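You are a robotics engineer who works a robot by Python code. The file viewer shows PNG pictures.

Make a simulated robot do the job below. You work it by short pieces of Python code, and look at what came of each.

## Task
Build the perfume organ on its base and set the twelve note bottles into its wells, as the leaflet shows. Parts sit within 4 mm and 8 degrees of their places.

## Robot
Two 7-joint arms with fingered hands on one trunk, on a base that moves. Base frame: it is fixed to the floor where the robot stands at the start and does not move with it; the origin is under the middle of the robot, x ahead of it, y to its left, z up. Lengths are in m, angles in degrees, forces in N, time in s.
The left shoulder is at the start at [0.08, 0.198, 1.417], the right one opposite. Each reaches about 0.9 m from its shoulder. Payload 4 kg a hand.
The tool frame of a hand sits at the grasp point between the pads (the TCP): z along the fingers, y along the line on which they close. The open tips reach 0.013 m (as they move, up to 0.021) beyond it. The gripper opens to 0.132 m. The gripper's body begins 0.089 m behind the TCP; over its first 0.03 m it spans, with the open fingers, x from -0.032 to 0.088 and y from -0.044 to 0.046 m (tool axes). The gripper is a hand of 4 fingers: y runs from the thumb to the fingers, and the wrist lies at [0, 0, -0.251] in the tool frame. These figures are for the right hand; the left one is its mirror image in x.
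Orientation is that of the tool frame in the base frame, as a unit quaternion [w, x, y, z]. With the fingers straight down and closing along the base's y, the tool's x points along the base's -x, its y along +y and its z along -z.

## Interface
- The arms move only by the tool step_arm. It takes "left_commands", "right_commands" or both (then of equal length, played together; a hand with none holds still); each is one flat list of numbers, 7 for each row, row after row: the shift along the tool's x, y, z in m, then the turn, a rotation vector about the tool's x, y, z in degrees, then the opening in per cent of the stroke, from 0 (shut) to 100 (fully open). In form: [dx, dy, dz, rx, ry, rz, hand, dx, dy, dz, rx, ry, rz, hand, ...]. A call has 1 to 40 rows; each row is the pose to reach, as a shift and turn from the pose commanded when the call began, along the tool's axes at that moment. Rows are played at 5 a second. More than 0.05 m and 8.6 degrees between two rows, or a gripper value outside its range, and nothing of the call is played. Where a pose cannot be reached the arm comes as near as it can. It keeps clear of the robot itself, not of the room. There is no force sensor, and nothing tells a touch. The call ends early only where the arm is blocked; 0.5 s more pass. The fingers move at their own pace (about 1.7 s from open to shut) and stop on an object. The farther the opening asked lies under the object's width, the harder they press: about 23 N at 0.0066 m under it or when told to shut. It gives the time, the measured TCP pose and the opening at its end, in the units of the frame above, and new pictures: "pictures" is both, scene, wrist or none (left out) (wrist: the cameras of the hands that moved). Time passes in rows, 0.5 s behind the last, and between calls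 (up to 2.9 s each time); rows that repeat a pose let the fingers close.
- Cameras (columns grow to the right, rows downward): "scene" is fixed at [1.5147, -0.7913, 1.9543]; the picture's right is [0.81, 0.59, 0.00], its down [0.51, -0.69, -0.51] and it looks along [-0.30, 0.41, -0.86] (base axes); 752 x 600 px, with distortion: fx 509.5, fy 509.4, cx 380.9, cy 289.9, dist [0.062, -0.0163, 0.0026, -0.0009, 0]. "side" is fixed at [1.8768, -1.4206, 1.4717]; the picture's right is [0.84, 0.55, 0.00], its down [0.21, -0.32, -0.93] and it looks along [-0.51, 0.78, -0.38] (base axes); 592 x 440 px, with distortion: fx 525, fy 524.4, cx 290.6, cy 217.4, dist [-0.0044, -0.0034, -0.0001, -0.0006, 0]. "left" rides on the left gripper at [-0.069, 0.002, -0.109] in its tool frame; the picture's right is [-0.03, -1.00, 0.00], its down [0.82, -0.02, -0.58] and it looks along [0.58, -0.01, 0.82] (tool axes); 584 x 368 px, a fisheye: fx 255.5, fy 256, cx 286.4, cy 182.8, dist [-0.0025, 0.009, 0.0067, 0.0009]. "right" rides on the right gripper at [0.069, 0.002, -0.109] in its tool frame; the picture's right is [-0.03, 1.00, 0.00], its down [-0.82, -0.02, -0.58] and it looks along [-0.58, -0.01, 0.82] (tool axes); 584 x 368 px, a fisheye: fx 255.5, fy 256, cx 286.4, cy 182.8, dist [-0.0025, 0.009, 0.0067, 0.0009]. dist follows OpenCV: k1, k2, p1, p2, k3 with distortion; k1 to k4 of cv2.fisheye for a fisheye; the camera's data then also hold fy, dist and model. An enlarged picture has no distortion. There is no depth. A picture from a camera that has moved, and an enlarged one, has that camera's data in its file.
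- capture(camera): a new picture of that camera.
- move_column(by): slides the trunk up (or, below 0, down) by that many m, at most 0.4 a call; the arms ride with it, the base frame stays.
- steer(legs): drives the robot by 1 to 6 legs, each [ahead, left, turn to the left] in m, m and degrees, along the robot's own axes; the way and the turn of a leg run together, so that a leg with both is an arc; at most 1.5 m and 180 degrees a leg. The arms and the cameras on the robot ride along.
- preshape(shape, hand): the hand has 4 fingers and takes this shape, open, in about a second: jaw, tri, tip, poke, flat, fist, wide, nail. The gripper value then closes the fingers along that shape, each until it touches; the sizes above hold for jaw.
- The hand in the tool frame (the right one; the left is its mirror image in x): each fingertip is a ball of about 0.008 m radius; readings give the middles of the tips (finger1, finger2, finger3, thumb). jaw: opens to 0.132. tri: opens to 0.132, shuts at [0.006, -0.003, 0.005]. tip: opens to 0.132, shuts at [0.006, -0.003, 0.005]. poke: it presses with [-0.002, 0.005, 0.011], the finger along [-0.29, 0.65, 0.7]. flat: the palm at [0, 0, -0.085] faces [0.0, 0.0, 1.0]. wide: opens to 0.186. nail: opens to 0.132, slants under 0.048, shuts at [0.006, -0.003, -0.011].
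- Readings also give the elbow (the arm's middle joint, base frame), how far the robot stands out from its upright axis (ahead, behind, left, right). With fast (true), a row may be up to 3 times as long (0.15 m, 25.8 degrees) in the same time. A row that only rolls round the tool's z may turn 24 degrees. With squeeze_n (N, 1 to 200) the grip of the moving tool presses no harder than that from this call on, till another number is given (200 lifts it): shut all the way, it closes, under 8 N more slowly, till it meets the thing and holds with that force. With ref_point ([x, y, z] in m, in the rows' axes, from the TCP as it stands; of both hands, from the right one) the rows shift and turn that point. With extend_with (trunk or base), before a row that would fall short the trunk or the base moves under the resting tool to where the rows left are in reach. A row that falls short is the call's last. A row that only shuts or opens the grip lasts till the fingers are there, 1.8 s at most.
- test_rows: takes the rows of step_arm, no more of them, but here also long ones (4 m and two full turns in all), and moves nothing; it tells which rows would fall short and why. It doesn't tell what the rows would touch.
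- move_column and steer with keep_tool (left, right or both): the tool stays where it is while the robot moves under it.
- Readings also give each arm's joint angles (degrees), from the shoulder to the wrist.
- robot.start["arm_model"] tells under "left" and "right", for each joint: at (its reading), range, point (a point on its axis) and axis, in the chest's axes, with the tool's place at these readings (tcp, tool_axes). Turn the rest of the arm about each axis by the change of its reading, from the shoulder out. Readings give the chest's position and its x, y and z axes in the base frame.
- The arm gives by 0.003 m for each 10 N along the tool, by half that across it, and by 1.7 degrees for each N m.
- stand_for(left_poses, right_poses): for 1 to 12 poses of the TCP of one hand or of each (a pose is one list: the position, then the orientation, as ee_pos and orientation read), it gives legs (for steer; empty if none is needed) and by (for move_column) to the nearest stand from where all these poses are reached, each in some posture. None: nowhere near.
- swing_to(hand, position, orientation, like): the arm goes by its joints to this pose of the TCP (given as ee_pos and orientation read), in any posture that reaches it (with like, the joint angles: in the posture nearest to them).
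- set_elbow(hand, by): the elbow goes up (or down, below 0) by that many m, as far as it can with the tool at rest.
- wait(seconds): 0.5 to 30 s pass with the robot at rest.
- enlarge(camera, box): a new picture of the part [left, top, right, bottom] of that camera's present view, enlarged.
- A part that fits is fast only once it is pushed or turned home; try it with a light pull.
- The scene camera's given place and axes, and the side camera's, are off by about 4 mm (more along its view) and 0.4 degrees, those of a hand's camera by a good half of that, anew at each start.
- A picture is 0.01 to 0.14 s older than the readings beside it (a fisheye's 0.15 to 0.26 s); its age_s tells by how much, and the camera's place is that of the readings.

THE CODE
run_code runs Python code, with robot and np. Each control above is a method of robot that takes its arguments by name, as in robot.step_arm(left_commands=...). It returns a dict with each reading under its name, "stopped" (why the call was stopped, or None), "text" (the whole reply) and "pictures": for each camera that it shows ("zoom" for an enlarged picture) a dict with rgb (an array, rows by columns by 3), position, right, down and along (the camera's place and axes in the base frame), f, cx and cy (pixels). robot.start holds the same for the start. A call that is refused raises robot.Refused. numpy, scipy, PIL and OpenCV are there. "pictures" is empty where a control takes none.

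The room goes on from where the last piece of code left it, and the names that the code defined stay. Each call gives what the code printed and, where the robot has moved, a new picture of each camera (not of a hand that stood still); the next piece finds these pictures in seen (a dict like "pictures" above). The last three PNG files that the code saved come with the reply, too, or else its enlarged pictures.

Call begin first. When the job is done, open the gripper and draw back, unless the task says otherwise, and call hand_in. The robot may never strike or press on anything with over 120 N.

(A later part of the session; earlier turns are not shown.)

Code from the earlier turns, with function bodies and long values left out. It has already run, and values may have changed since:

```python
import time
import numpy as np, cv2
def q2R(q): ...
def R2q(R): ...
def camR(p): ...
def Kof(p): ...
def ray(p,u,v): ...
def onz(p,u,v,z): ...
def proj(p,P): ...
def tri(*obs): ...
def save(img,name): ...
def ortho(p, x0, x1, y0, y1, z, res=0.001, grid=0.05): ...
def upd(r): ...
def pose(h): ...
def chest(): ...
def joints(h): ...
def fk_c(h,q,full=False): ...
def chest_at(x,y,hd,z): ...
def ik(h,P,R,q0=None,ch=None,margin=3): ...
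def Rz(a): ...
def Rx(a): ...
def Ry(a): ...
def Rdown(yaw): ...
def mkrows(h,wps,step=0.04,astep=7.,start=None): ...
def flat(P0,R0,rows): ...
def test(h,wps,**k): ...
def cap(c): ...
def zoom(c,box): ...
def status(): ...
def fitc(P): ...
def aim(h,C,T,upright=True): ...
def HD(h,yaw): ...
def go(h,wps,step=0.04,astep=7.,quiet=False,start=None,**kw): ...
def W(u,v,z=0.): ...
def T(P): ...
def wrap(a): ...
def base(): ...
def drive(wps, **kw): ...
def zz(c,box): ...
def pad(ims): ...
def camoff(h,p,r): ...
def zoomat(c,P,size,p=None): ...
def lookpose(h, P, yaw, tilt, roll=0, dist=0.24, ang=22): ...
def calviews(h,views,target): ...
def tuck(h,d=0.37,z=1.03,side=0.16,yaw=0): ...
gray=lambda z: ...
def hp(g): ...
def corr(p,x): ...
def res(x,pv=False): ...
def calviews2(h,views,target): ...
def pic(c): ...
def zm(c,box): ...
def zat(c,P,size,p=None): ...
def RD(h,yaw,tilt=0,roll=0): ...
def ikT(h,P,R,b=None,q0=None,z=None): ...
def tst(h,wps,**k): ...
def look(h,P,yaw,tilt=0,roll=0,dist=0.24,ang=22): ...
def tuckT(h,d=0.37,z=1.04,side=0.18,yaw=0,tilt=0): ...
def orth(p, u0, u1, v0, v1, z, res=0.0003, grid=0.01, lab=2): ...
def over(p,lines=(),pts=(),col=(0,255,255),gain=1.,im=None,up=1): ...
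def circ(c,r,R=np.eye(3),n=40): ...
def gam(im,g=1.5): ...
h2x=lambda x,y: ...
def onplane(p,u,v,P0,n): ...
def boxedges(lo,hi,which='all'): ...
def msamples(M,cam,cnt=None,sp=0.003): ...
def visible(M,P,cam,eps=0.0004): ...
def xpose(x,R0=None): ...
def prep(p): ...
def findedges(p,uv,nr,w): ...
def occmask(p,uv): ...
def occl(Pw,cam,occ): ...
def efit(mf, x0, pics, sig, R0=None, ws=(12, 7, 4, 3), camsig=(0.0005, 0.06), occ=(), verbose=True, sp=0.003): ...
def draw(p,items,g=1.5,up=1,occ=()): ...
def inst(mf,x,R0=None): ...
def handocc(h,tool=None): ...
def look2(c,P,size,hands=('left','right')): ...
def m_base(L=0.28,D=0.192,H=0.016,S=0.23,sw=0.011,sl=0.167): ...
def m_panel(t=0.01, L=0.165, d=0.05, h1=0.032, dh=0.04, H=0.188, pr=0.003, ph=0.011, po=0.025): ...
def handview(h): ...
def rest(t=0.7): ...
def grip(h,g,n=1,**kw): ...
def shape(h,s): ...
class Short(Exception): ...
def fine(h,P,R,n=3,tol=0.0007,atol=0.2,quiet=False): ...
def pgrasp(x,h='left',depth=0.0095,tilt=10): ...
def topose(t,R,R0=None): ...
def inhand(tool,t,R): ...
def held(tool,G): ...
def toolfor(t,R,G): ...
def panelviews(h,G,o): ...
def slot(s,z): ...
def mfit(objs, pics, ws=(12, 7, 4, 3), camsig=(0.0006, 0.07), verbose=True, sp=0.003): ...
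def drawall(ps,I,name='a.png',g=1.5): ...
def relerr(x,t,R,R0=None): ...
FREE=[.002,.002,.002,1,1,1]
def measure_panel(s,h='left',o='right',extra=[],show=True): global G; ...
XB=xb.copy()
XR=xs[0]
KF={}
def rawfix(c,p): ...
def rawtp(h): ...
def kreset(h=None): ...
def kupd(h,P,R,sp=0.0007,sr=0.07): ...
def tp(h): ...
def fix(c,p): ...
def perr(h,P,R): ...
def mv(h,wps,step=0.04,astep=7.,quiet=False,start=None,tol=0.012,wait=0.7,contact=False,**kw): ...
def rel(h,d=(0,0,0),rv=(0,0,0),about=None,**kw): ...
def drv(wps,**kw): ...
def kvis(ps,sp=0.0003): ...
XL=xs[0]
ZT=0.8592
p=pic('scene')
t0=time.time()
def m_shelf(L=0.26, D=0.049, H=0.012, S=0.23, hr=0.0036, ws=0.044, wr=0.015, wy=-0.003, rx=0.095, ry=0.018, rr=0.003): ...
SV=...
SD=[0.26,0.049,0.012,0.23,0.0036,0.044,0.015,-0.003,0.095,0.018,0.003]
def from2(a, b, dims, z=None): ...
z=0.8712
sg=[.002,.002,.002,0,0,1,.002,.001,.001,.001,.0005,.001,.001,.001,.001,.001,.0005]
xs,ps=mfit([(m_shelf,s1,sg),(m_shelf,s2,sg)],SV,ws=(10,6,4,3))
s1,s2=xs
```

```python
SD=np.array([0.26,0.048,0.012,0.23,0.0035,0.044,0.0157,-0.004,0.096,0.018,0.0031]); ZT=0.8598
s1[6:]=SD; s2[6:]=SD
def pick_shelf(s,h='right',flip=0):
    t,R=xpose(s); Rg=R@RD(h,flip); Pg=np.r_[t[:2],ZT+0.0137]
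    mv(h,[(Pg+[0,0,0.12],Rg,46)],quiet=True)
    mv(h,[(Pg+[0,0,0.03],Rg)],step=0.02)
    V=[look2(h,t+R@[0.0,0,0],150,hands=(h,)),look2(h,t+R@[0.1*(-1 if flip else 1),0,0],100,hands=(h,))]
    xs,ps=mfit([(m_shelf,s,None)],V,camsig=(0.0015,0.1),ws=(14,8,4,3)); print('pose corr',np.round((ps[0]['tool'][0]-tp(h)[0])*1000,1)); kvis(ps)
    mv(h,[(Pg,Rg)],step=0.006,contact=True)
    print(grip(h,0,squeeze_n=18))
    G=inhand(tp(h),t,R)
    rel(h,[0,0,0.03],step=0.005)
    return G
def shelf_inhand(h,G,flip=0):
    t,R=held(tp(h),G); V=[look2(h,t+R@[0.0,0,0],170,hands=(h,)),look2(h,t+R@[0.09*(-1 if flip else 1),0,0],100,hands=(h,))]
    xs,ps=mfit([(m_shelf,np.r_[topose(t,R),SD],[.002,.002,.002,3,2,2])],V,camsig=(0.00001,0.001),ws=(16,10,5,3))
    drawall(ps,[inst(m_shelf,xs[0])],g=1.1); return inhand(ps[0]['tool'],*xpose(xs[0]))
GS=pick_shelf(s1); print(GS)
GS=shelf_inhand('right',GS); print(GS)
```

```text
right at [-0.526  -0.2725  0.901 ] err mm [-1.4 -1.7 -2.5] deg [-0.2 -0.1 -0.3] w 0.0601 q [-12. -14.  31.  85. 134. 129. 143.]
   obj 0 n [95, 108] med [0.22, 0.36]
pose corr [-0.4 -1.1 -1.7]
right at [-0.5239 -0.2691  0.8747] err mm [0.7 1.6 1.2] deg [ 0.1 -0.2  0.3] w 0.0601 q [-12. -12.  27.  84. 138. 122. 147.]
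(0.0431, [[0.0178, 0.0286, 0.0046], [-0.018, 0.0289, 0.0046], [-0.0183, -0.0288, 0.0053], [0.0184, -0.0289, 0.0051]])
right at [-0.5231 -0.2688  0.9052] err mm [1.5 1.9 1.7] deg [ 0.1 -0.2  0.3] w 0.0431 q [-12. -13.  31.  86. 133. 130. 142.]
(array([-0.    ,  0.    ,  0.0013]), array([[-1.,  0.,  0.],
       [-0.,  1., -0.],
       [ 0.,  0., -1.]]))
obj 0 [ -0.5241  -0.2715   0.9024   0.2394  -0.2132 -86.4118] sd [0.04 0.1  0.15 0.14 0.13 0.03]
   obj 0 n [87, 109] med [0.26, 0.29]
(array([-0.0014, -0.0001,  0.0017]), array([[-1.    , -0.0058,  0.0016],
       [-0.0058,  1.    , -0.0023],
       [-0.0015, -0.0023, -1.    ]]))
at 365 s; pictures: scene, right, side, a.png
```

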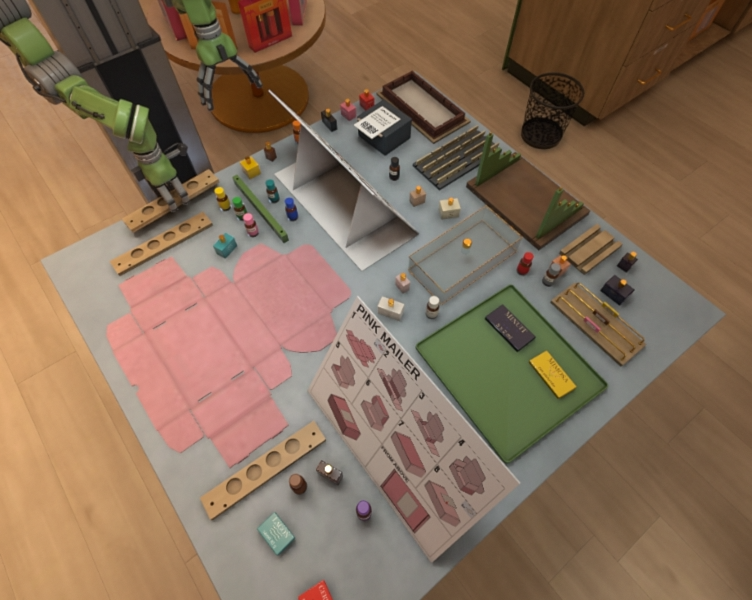

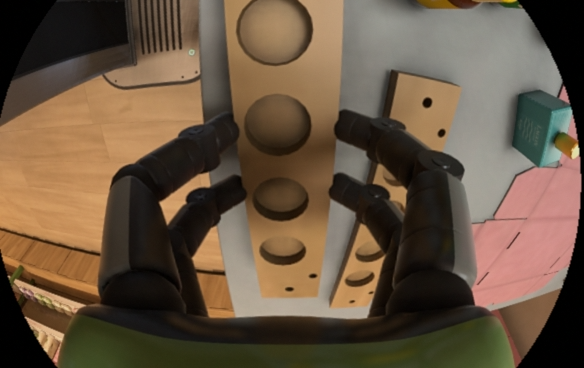

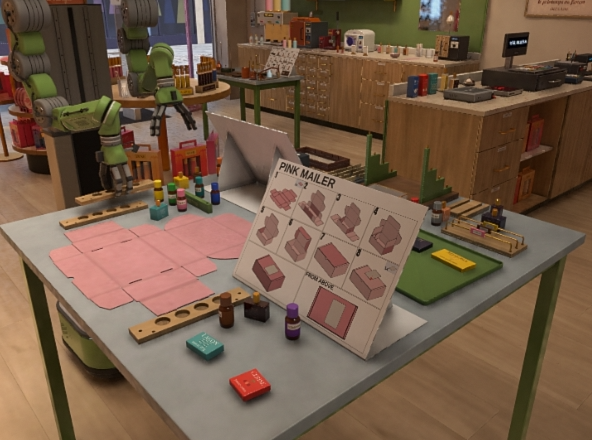

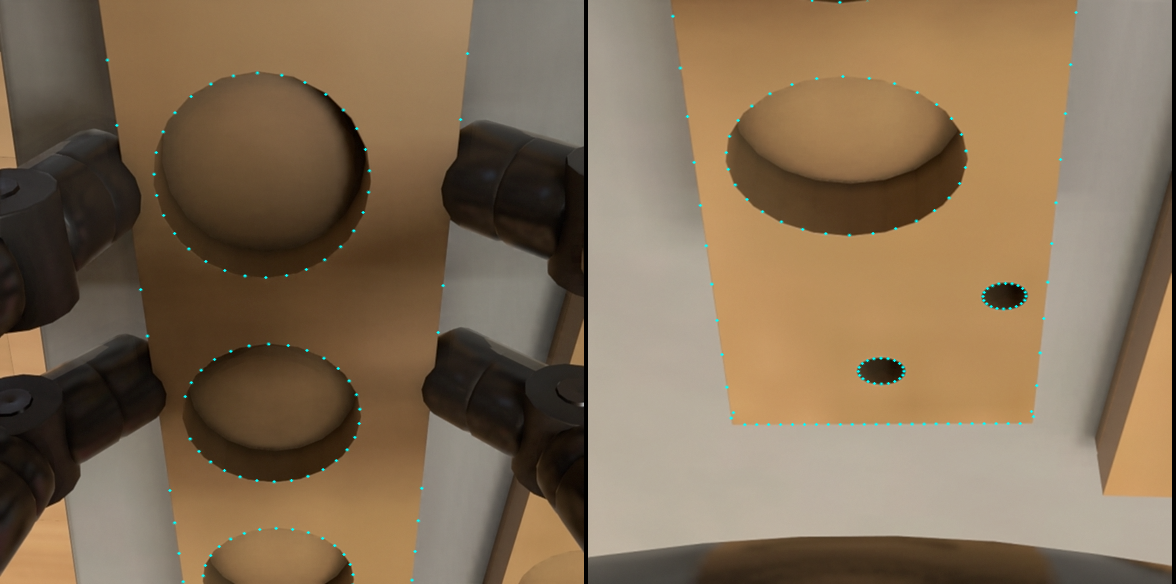

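```python
def to_organ_from_west(u=0.0):
    b=base(); drv([(-0.98,b[1],None),(-0.98,1.09,-90),(u,1.09,-90)])
def to_west(v=-0.15,u=-0.95):
    b=base(); drv([(b[0],1.09,None),(-0.98,1.08,-90),(-0.98,v,-90),(u,v,0)])
P,R=tp('right'); mv('right',[(P+[0,0,0.11],R)],step=0.02,quiet=True)
mv('right',[tuckT('right',d=0.38,z=1.02,side=0.17)],step=0.02,astep=5)
to_organ_from_west(0.1)
mv('right',[tuckT('right',d=0.38,z=1.02,side=0.12,yaw=90)],step=0.02,astep=5)
GS2=shelf_inhand('right',GS); print(GS2)
```

```text
right at [-0.5669 -0.3174  1.0214] err mm [-0.8  0.5  1.4] deg [0.1 0.3 0. ] w 0.0431 q [ -5. -48.  84.  72. 126. 141.  40.]
base [  0.1141   1.0798 -91.35  ]
right at [-0.0162  0.7044  1.0199] err mm [-1.3  1.7 -0.1] deg [-0.1 -0.  -0.3] w 0.0431 q [-14. -51.  90.  70. 126. 140. -39.]
obj 0 [-0.0144  0.7043  1.0183 -0.2611 -0.4004 -1.8358] sd [0.1  0.04 0.16 0.17 0.06 0.03]
   obj 0 n [89, 111] med [0.28, 0.42]
(array([-0.0018,  0.    ,  0.0016]), array([[-1.    , -0.0031,  0.0063],
       [-0.0031,  1.    ,  0.0028],
       [-0.0064,  0.0028, -1.    ]]))
at 396 s; pictures: scene, right, left, side, a.png
```

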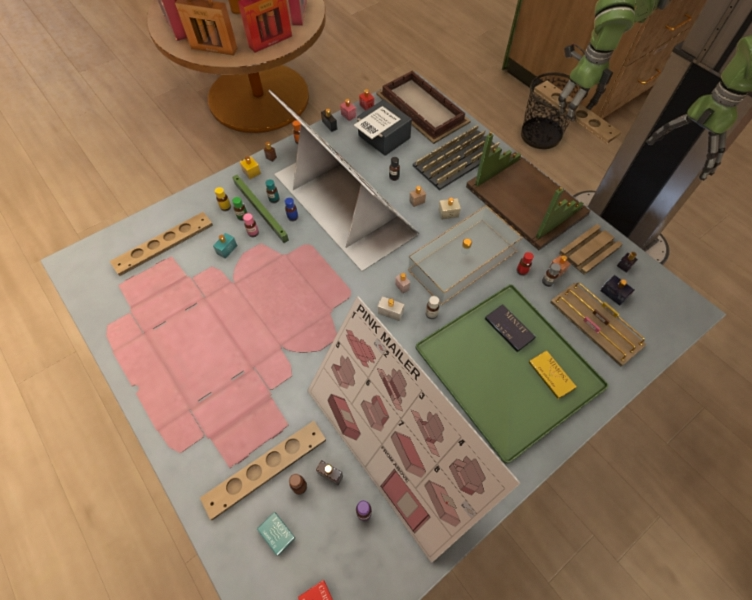

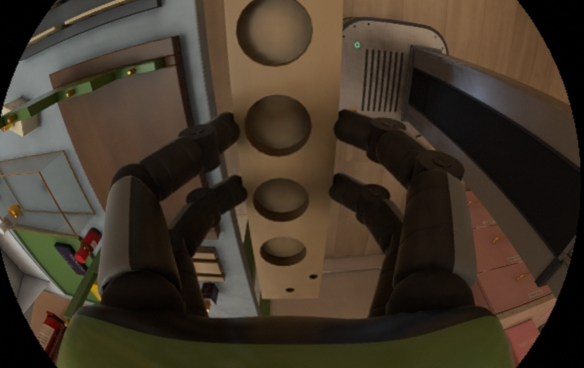

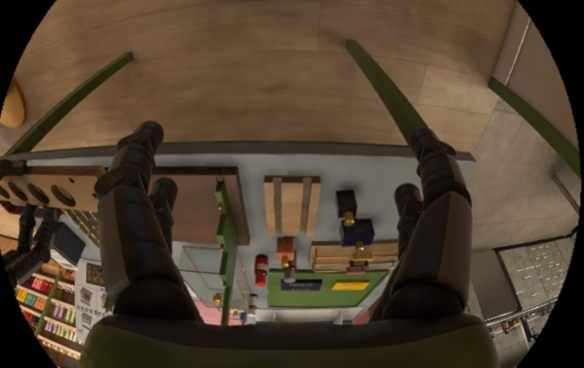

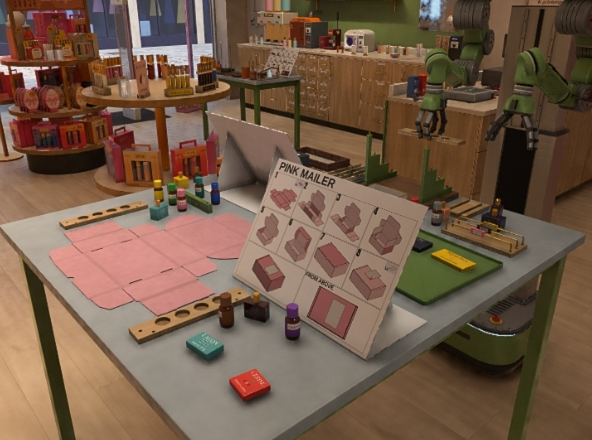

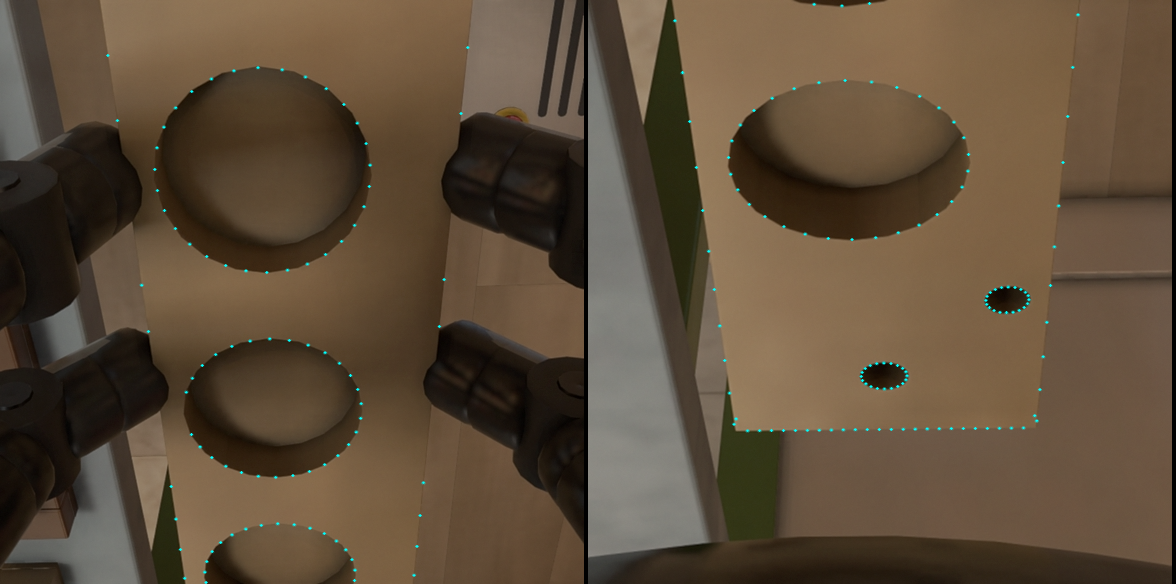

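```python
GS=GS2
def pegs(x): M,t,R=inst(m_panel,x); return M['pegs']@R.T+t
def target(k,top=0.012):
    a,b=pegs(XR)[k],pegs(XL)[k]; return (a+b)/2+[0,0,top],Rz(np.degrees(np.arctan2(b[1]-a[1],b[0]-a[0])))
print(pegs(XR),pegs(XL),target(0))
STAT=lambda: [(m_base,XB,None),(m_panel,XR,None),(m_panel,XL,None)]+[(m,x,None) for m,x in PLACED]
PLACED=[]
drv([(0.12,0.97,-90)])
t,R=target(0)
Pw,Rw=look('left',[0.13,0.54,0.92],-145,tilt=20,dist=0.27,ang=30); print(Pw,ikT('left',Pw,Rw))
mv('left',[(Pw,Rw)])
mv('right',[toolfor(t+[0,0.01,0.06],R,GS)],step=0.02)
mv('right',[toolfor(t+[0,0,0.017],R,GS)],step=0.01)
```

```text
[[-0.062   0.5556  0.8992]
 [-0.0628  0.5058  0.9391]
 [-0.0636  0.456   0.9791]
 [-0.0641  0.4232  1.0549]] [[0.1682 0.552  0.8992]
 [0.1673 0.5022 0.9391]
 [0.1665 0.4524 0.9791]
 [0.166  0.4196 1.0549]] (array([0.0531, 0.5538, 0.9112]), array([[ 0.9999,  0.0156,  0.    ],
       [-0.0156,  0.9999, -0.    ],
       [-0.    ,  0.    ,  1.    ]]))
base [  0.1227   0.9698 -90.15  ]
[0.2154 0.5969 1.0151] (array([ -9., -41.,  55., 105., 148., 130.,   2.]), np.float64(0.0), np.float64(0.0))
left at [0.2142 0.5978 1.0153] err mm [-1.2  1.   0.2] deg [0.1 0.1 0.1] w 0.1313 q [ -8. -41.  54. 106. 148. 131.   1.]
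right at [0.0501 0.5639 0.9712] err mm [-1.2  0.1 -1.6] deg [-0.  -0.3  0. ] w 0.0431 q [-21. -34.  76.  62. 132. 132. -27.]
right at [0.0508 0.5536 0.9321] err mm [-0.5 -0.2  2.3] deg [-0.   0.2 -0.1] w 0.043 q [-21. -29.  68.  60. 136. 125. -22.]
at 406 s; pictures: scene, right, left, side
```

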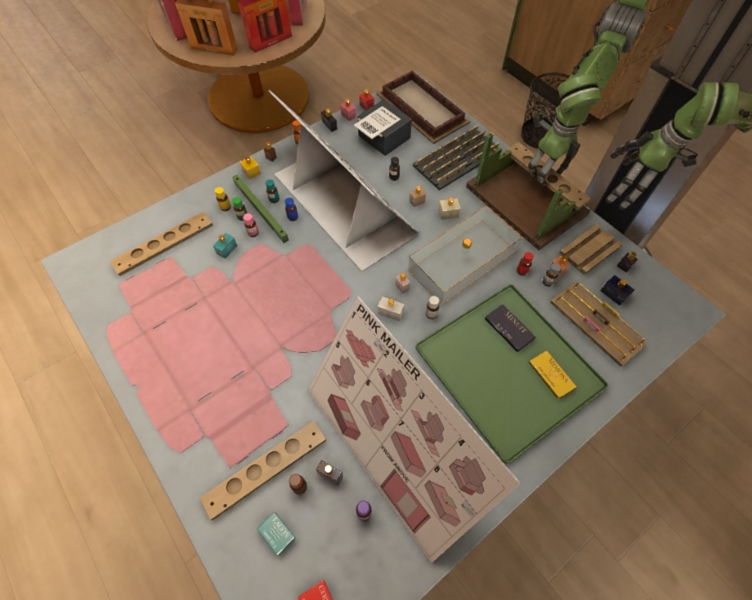

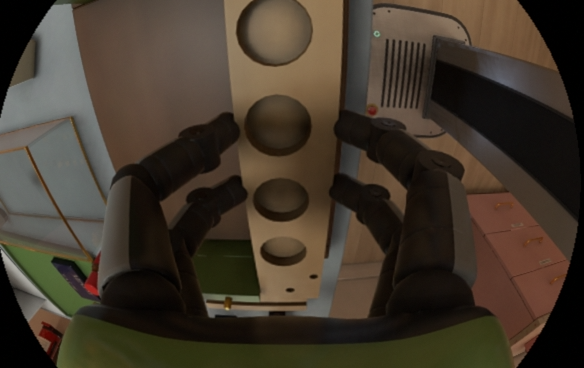

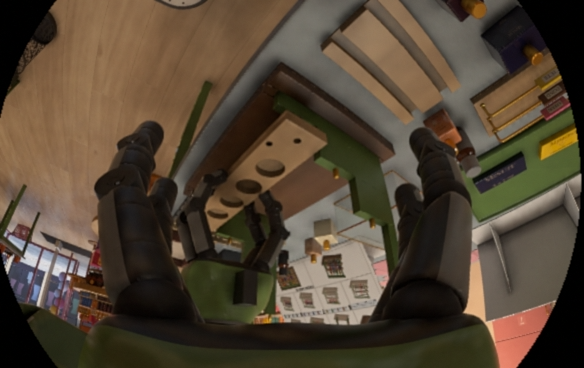

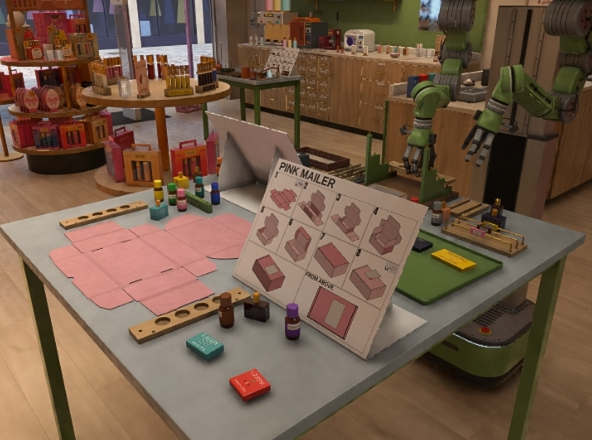

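```python
def measure(mf,dims,h,Gh,views,t0,R0,show=True,free=FREE,ws=(12,7,4,3),extra=[]):
    t,R=held(tp(h),Gh); V=[look2(c,t+R@np.array(o),s) for c,o,s in views]
    xs,ps=mfit([(mf,np.r_[topose(t,R),dims],free)]+STAT()+extra,V,ws=ws,verbose=False); x=xs[0]
    e,ea=relerr(x,t0,R0); print('offset mm',np.round(e*1000,1),'deg',np.round(ea,2))
    kvis(ps); own=[p for p in ps if p['cam']==h][0]
    Gn=inhand(own['tool'] if KF[h]['free'] else tp(h),*xpose(x))
    if show: drawall(ps,[inst(mf,x)]+[inst(o[0],o[1]) for o in STAT()])
    return x,e,ea,Gn
SVW=[('left',[0.11,-0.01,-0.01],130),('left',[0.0,0,0],130),('right',[0.1,-0.02,0],130),('right',[0,0,0],190)]
x,e,ea,GS=measure(m_shelf,SD,'right',GS,SVW,*target(0))
```

```text
offset mm [-0.  -0.5 19.5] deg [-0.01  0.2  -0.01]
at 406 s; pictures: a.png, b.png
```

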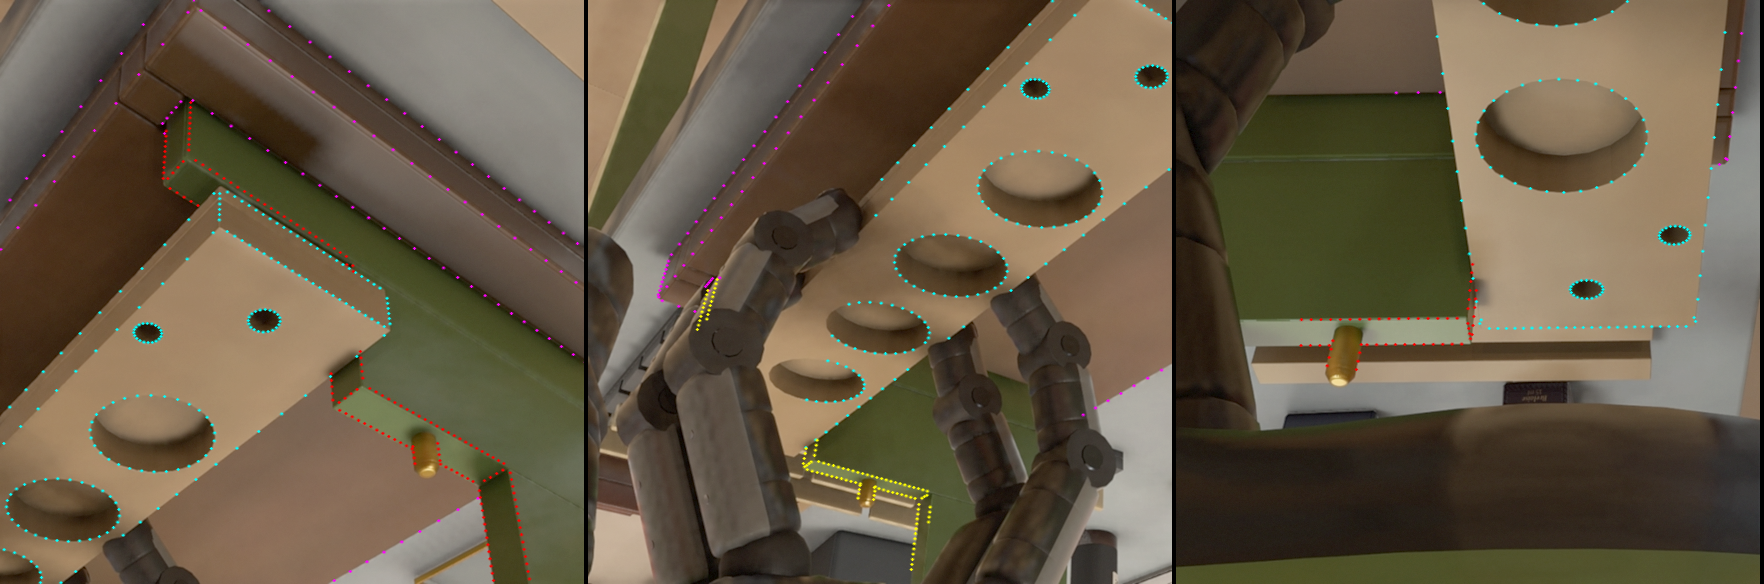

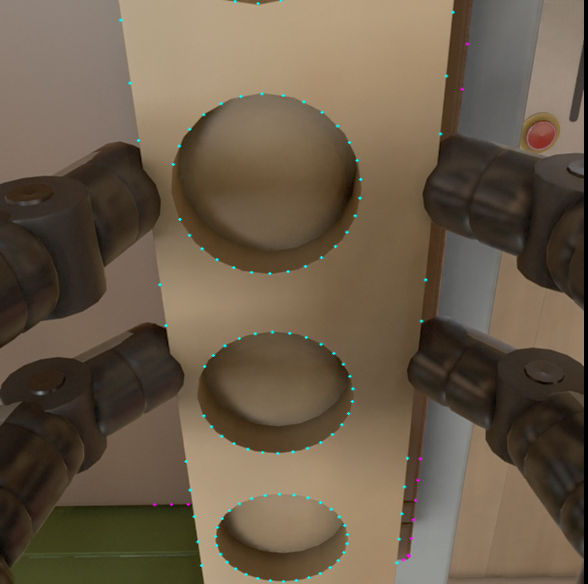

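```python
rel('right',np.array([0,0,0.0135])-e,-ea,about=x[:3],step=0.003)
x,e,ea,GS=measure(m_shelf,SD,'right',GS,SVW,*target(0),show=False)
rel('right',np.array([0,0,0.007])-e,-ea*0.7,about=x[:3],step=0.002,contact=True)
x,e,ea,GS=measure(m_shelf,SD,'right',GS,SVW,*target(0))
```

```text
right at [0.0504 0.5531 0.9259] err mm [-1.  -0.8  0.2] deg [ 0.   0.2 -0.1] w 0.043 q [-20. -28.  67.  60. 136. 124. -22.]
offset mm [-0.4 -0.9 13.5] deg [0.1  0.18 0.03]
right at [0.0511 0.5546 0.9194] err mm [-0.5  0.5  0.1] deg [ 0.1  0.3 -0. ] w 0.043 q [-21. -28.  66.  60. 137. 122. -21.]
offset mm [0.6 0.4 6.9] deg [ 0.06  0.24 -0.03]
at 410 s; pictures: scene, right, side, a.png, b.png
```

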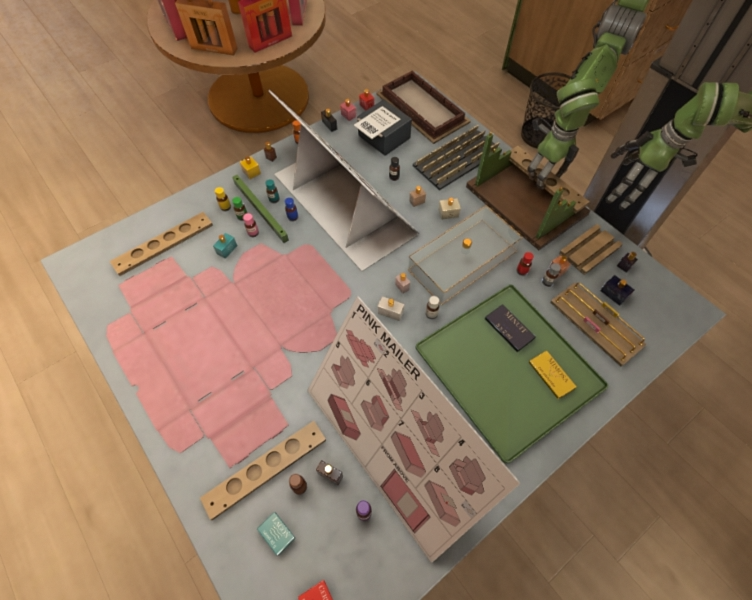

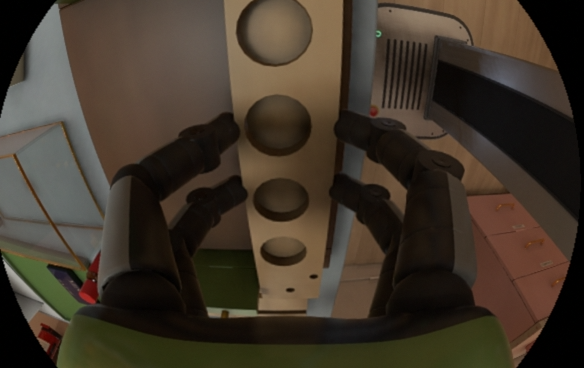

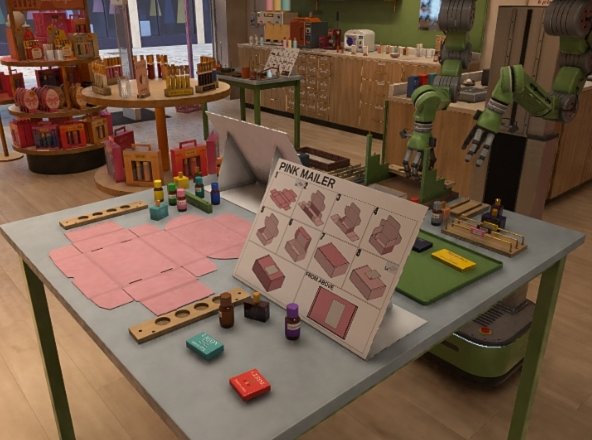

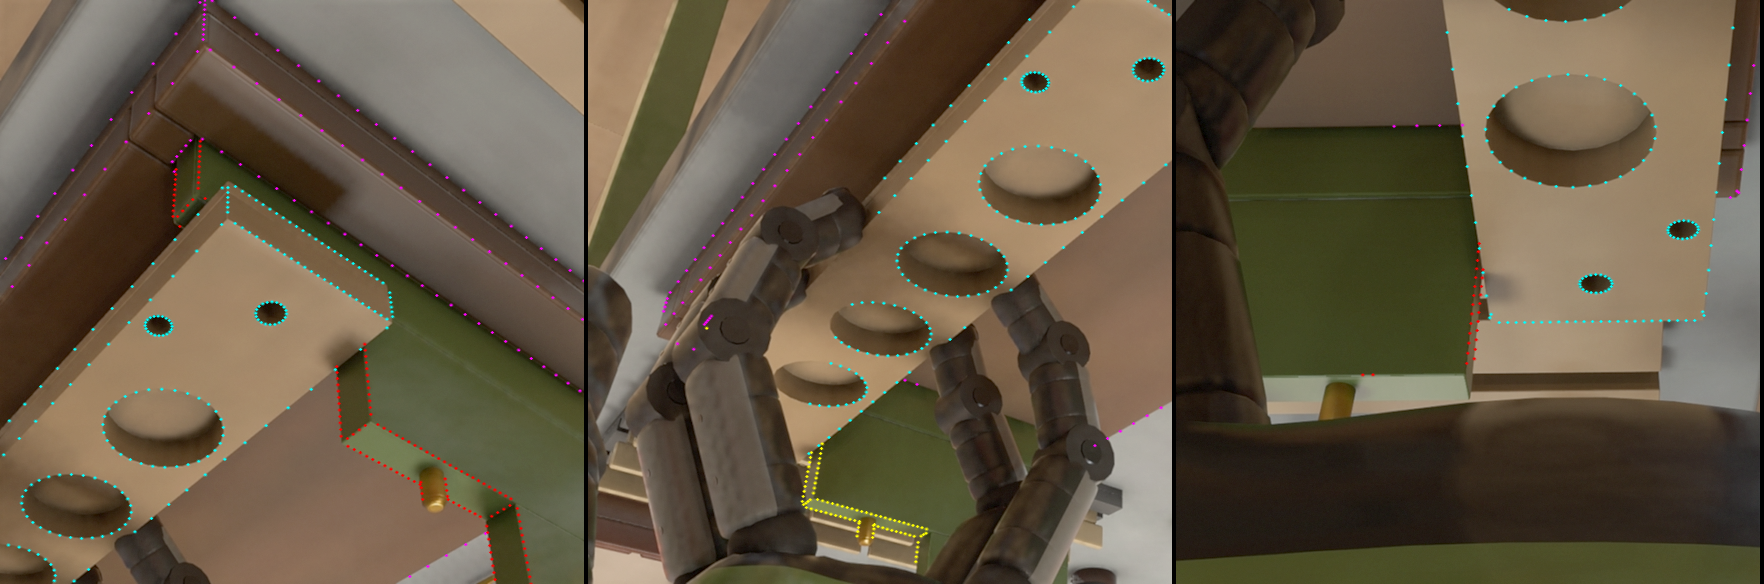

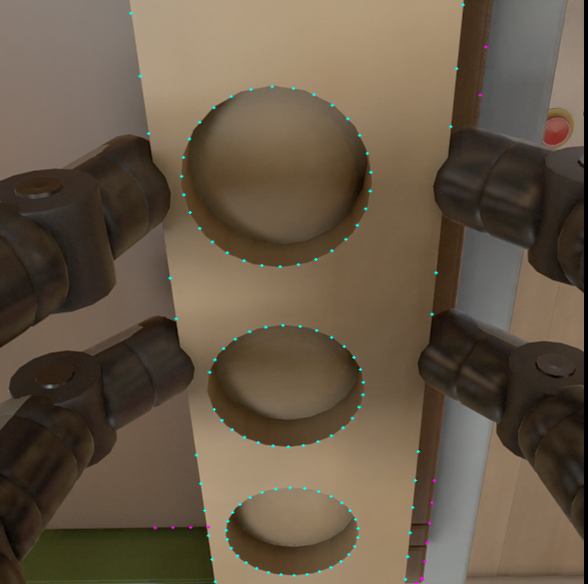

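```python
rel('right',[-0.0004,-0.0003,-e[2]-0.0025],step=0.002,contact=True)
x,e,ea,GS=measure(m_shelf,SD,'right',GS,SVW,*target(0),show=False)
rel('right',[0,0,0.0015],step=0.002,contact=True)
print(grip('right',48)); kreset('right')
rel('right',[0,0.0,0.05],step=0.01,quiet=True); rel('right',[-0.02,0.05,0.05],quiet=True)
t,R=target(0); V=[look2('left',t+[0.11,-0.01,0],110),look2('left',t+[-0.1,0,0],70),look2('right',t+[0.09,-0.02,0],110)]
xs,ps=mfit([(m_shelf,x,FREE)]+STAT(),V,verbose=False); print(relerr(xs[0],t,R)); PLACED.append((m_shelf,xs[0]))
save(pad([gam(p['rgb'],1.3) for p in ps]),'a.png')
```

```text
right at [0.0515 0.5537 0.9138] err mm [ 0.3 -0.2  3.9] deg [-0.3 -0.1 -0. ] w 0.043 q [-21. -28.  65.  61. 138. 121. -20.]
offset mm [ 0.8 -0.3  1.4] deg [0.09 0.01 0.  ]
right at [0.0514 0.5538 0.914 ] err mm [ 0.2 -0.1  2.6] deg [-0.2 -0.1  0. ] w 0.043 q [-21. -28.  65.  61. 138. 121. -20.]
(0.063, [[0.0185, 0.0387, 0.0051], [-0.018, 0.0381, 0.0051], [-0.0177, -0.0393, 0.005], [0.0177, -0.0399, 0.0048]])
(array([ 0.0007, -0.0002,  0.0012]), array([ 0.0868,  0.0332, -0.0272]))
at 419 s; pictures: scene, right, side, a.png
```

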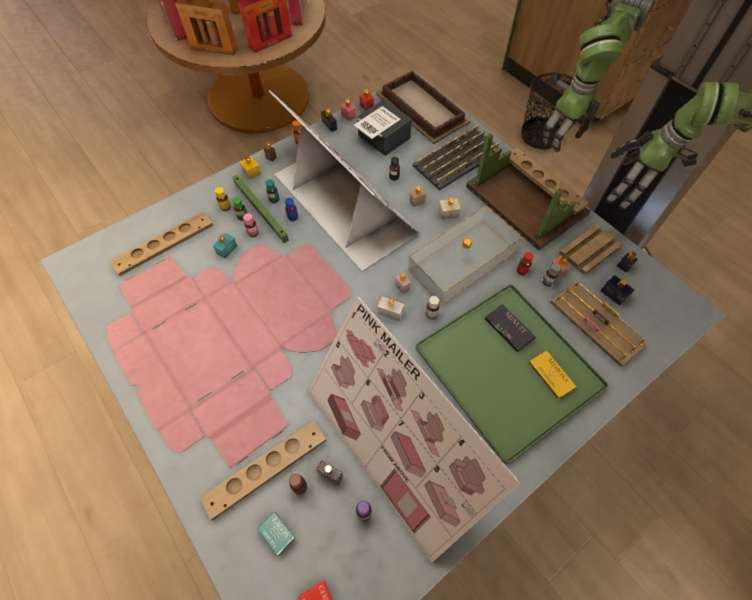

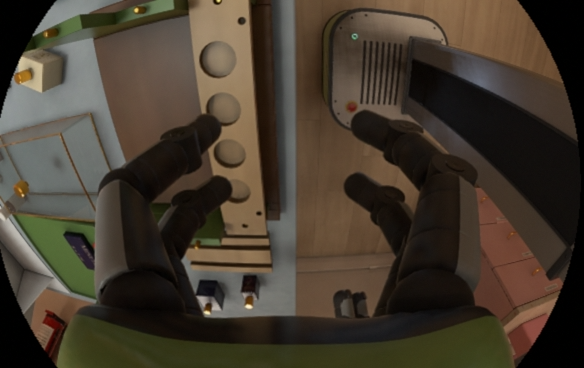

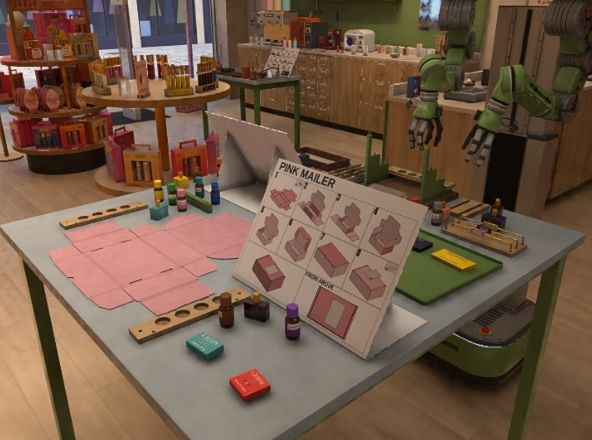

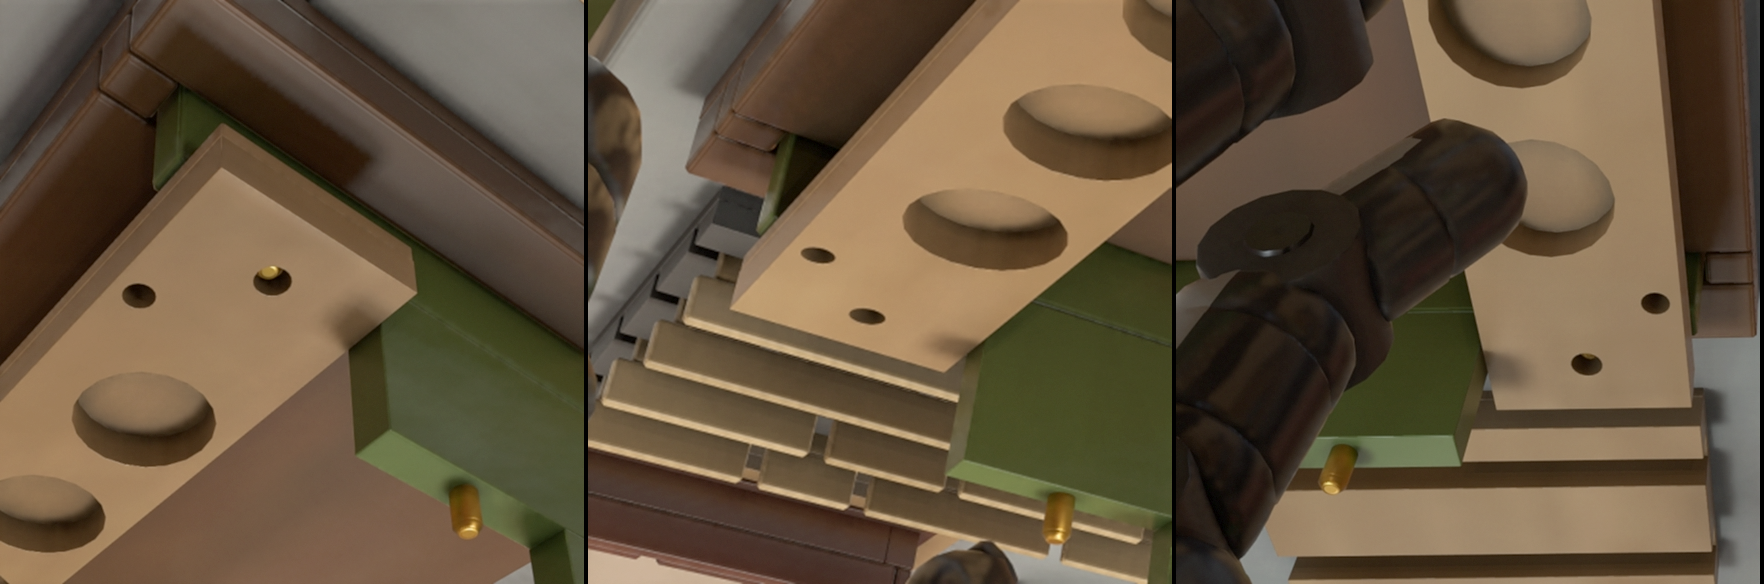

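```python
SD[2]=0.0128; PLACED[0][1][8]=0.0128; s2[6:]=SD
def stow():
    mv('left',[tuckT('left',d=0.34,z=1.04,side=0.16,tilt=10)],quiet=True); mv('right',[tuckT('right',d=0.34,z=1.04,side=0.16,tilt=10)],quiet=True)
def backoff():
    b=base(); drv([(b[0],1.09,None)])
backoff(); stow(); to_west(v=-0.22,u=-0.9)
status()
```

```text
base [  0.1228   1.0874 -89.75  ]
base [-0.9091 -0.2199  2.35  ]
time 449.0
robot x, y, heading [0.1716, -0.2412, -12.7]
stands out [0.368, 0.275, 0.279, 0.28]
chest position [0.1733, -0.2423, 1.4214]
trunk travel left (down, up) [-0.831, 0.009]
left_ee_pos [0.5397, -0.1545, 1.0402]
left_joint angles [-9.3, -49.2, 60.3, 111.5, 118.4, 147.7, 38.8]
left_elbow [0.2394, -0.0413, 1.155]
left_grip_width 0.1313
right_ee_pos [0.4694, -0.472, 1.0396]
right_joint angles [-9.6, -51.4, 63.1, 109.7, 120.4, 145.0, 40.6]
right_elbow [0.1501, -0.4464, 1.1618]
right_grip_width 0.0632
at 449 s; pictures: scene, right, left, side
```

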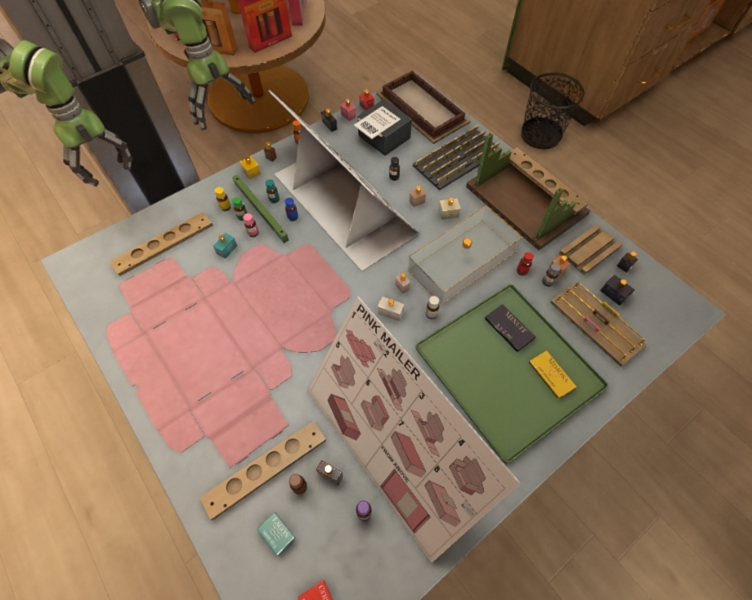

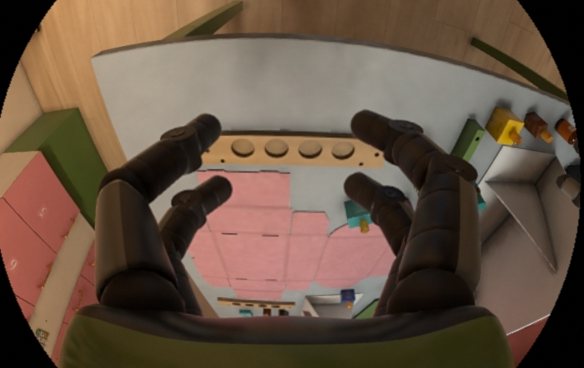

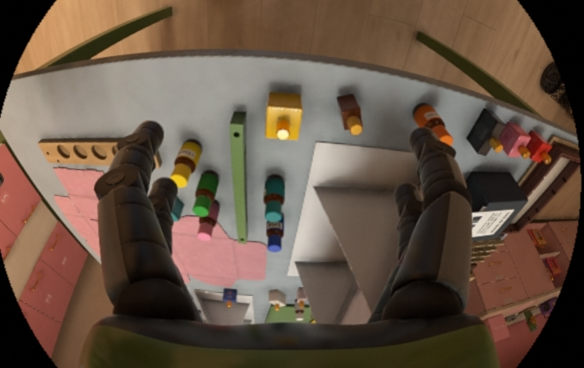

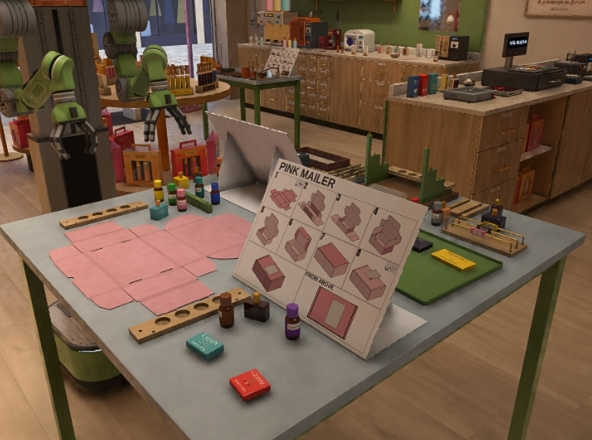

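```python
GS=pick_shelf(s2); GS=shelf_inhand('right',GS); print(GS)
```

```text
right at [-0.4386 -0.3492  0.9054] err mm [-0.4  3.8  1.9] deg [ 0.2 -0.  -0.2] w 0.0607 q [ -7.  -5.  26.  83. 133. 131. 142.]
   obj 0 n [98, 108] med [0.23, 0.34]
pose corr [-0.2  1.   0.5]
right at [-0.4373 -0.3545  0.8746] err mm [ 0.9 -1.4  1.1] deg [-0.3 -0.1  0.3] w 0.0606 q [ -6.  -3.  21.  81. 137. 123. 146.]
(0.0417, [[0.0179, 0.029, 0.005], [-0.0181, 0.0288, 0.0053], [-0.0178, -0.0285, 0.0042], [0.0176, -0.0282, 0.0051]])
right at [-0.4364 -0.3547  0.903 ] err mm [ 1.8 -1.7 -0.5] deg [-0.2 -0.2  0.4] w 0.0417 q [ -6.  -5.  25.  83. 133. 130. 142.]
obj 0 [ -0.437   -0.3515   0.9014  -0.2203  -0.1085 -90.3723] sd [0.04 0.09 0.16 0.14 0.13 0.03]
   obj 0 n [90, 108] med [0.28, 0.3]
(array([0.0021, 0.0005, 0.0019]), array([[-1.    , -0.0075,  0.0005],
       [-0.0075,  1.    ,  0.0033],
       [-0.0005,  0.0033, -1.    ]]))
at 462 s; pictures: scene, right, side, a.png
```

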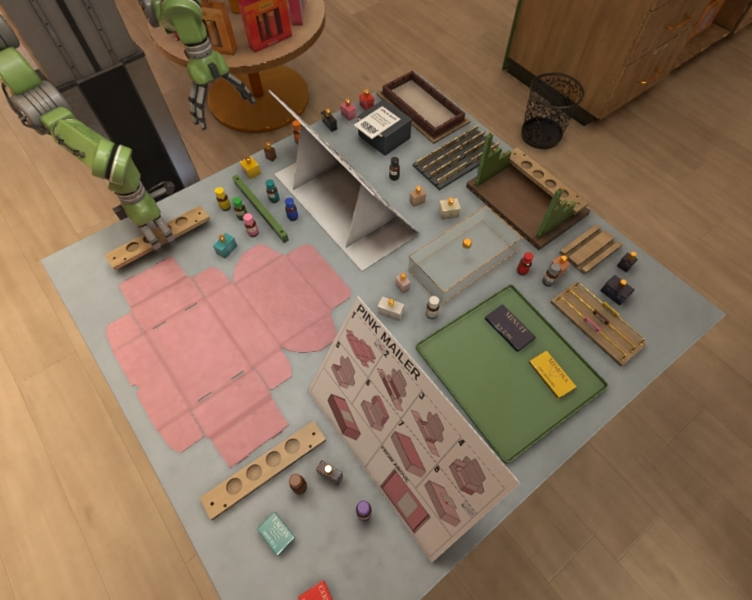

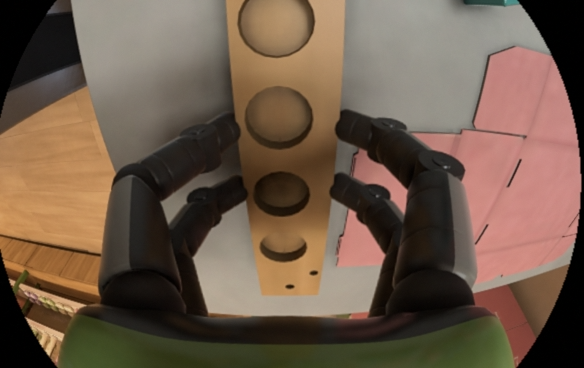

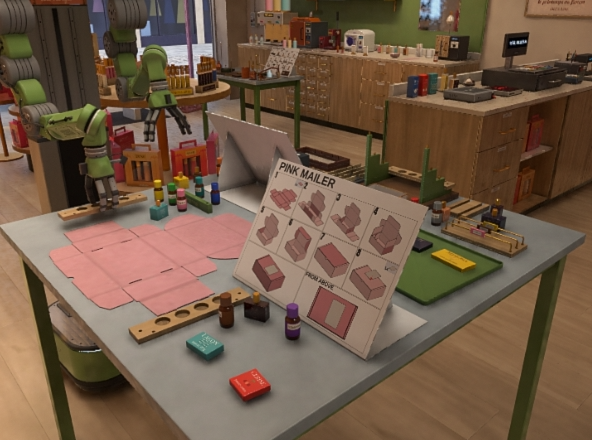

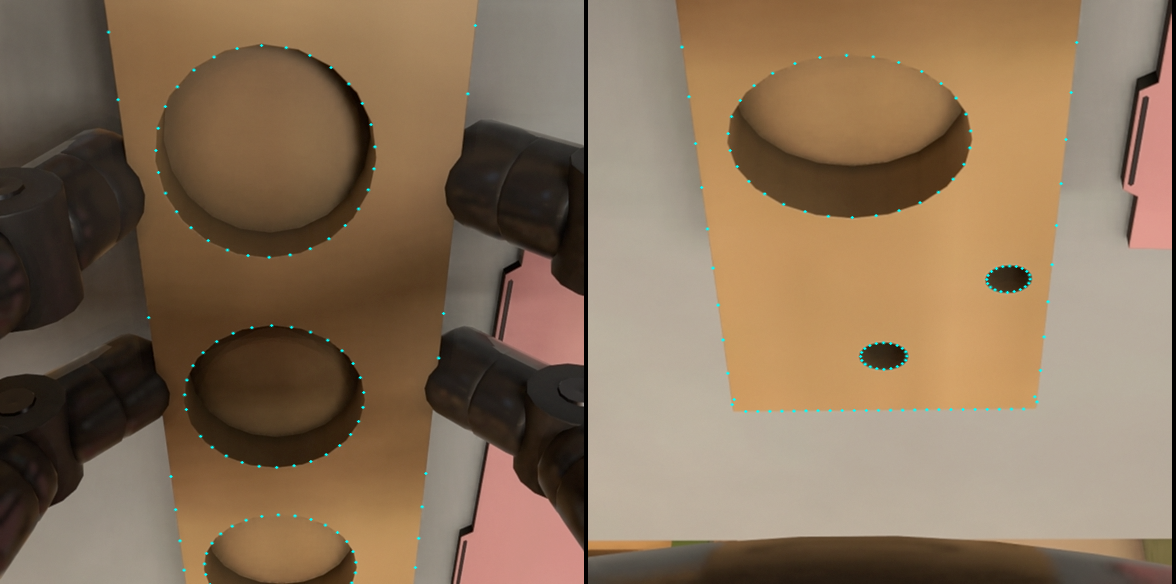

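```python
def carry_shelf():
    P,R=tp('right'); mv('right',[(P+[0,0,0.11],R)],step=0.02,quiet=True)
    mv('right',[tuckT('right',d=0.38,z=1.02,side=0.17)],step=0.02,astep=5,quiet=True)
def hover_shelf(k):
    global GS,x,e,ea
    mv('right',[tuckT('right',d=0.38,z=1.03,side=0.14,yaw=90)],step=0.02,astep=5,quiet=True)
    GS=shelf_inhand('right',GS)
    drv([(0.12,0.98,-90)])
    t,R=target(k,0.013)
    mv('right',[toolfor(np.r_[t[0],t[1]+0.008,max(t[2]+0.03,1.0)],R,GS),toolfor(t+[0,0.008,0.024],R,GS)],step=0.02)
    Pw,Rw=look('left',t+[0.09,-0.005,0.0],-145,tilt=25,dist=0.27,ang=30); print(Pw)
    mv('left',[(Pw+[0.02,0.03,0.01],Rw),(Pw,Rw)])
    x,e,ea,GS=measure(m_shelf,SD,'right',GS,SVW,t,R,show=False)
    rel('right',np.array([0,0.0003,0.0135])-e,-ea,about=x[:3],step=0.003)
    x,e,ea,GS=measure(m_shelf,SD,'right',GS,SVW,t,R)
carry_shelf(); to_organ_from_west(0.12); hover_shelf(1)
```

```text
base [  0.0916   1.0921 -89.55  ]
obj 0 [-0.0482  0.7121  1.0258 -0.0008  0.4781  0.0137] sd [0.09 0.04 0.16 0.16 0.06 0.03]
   obj 0 n [86, 110] med [0.29, 0.36]
base [  0.1189   0.981  -89.75  ]
right at [0.0515 0.5121 0.9793] err mm [-2.5  0.   1.4] deg [ 0.2  0.  -0.1] w 0.0423 q [-18. -18.  70.  52. 132. 132. -30.]
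[0.2342 0.5604 1.038 ]
left at [0.2345 0.5578 1.0371] err mm [ 0.4 -2.5 -0.8] deg [ 0.2  0.1 -0.2] w 0.1313 q [  1. -33.  54. 100. 152. 134.  -7.]
offset mm [-2.   7.  25.3] deg [ 0.4  -0.17 -0.15]
right at [0.0543 0.5053 0.9671] err mm [ 0.2  0.7 -0.2] deg [0.  0.1 0.3] w 0.0423 q [-18. -16.  67.  52. 134. 129. -28.]
offset mm [ 1.2  1.2 13.4] deg [0.06 0.16 0.27]
at 506 s; pictures: scene, right, left, side, a.png, b.png
```

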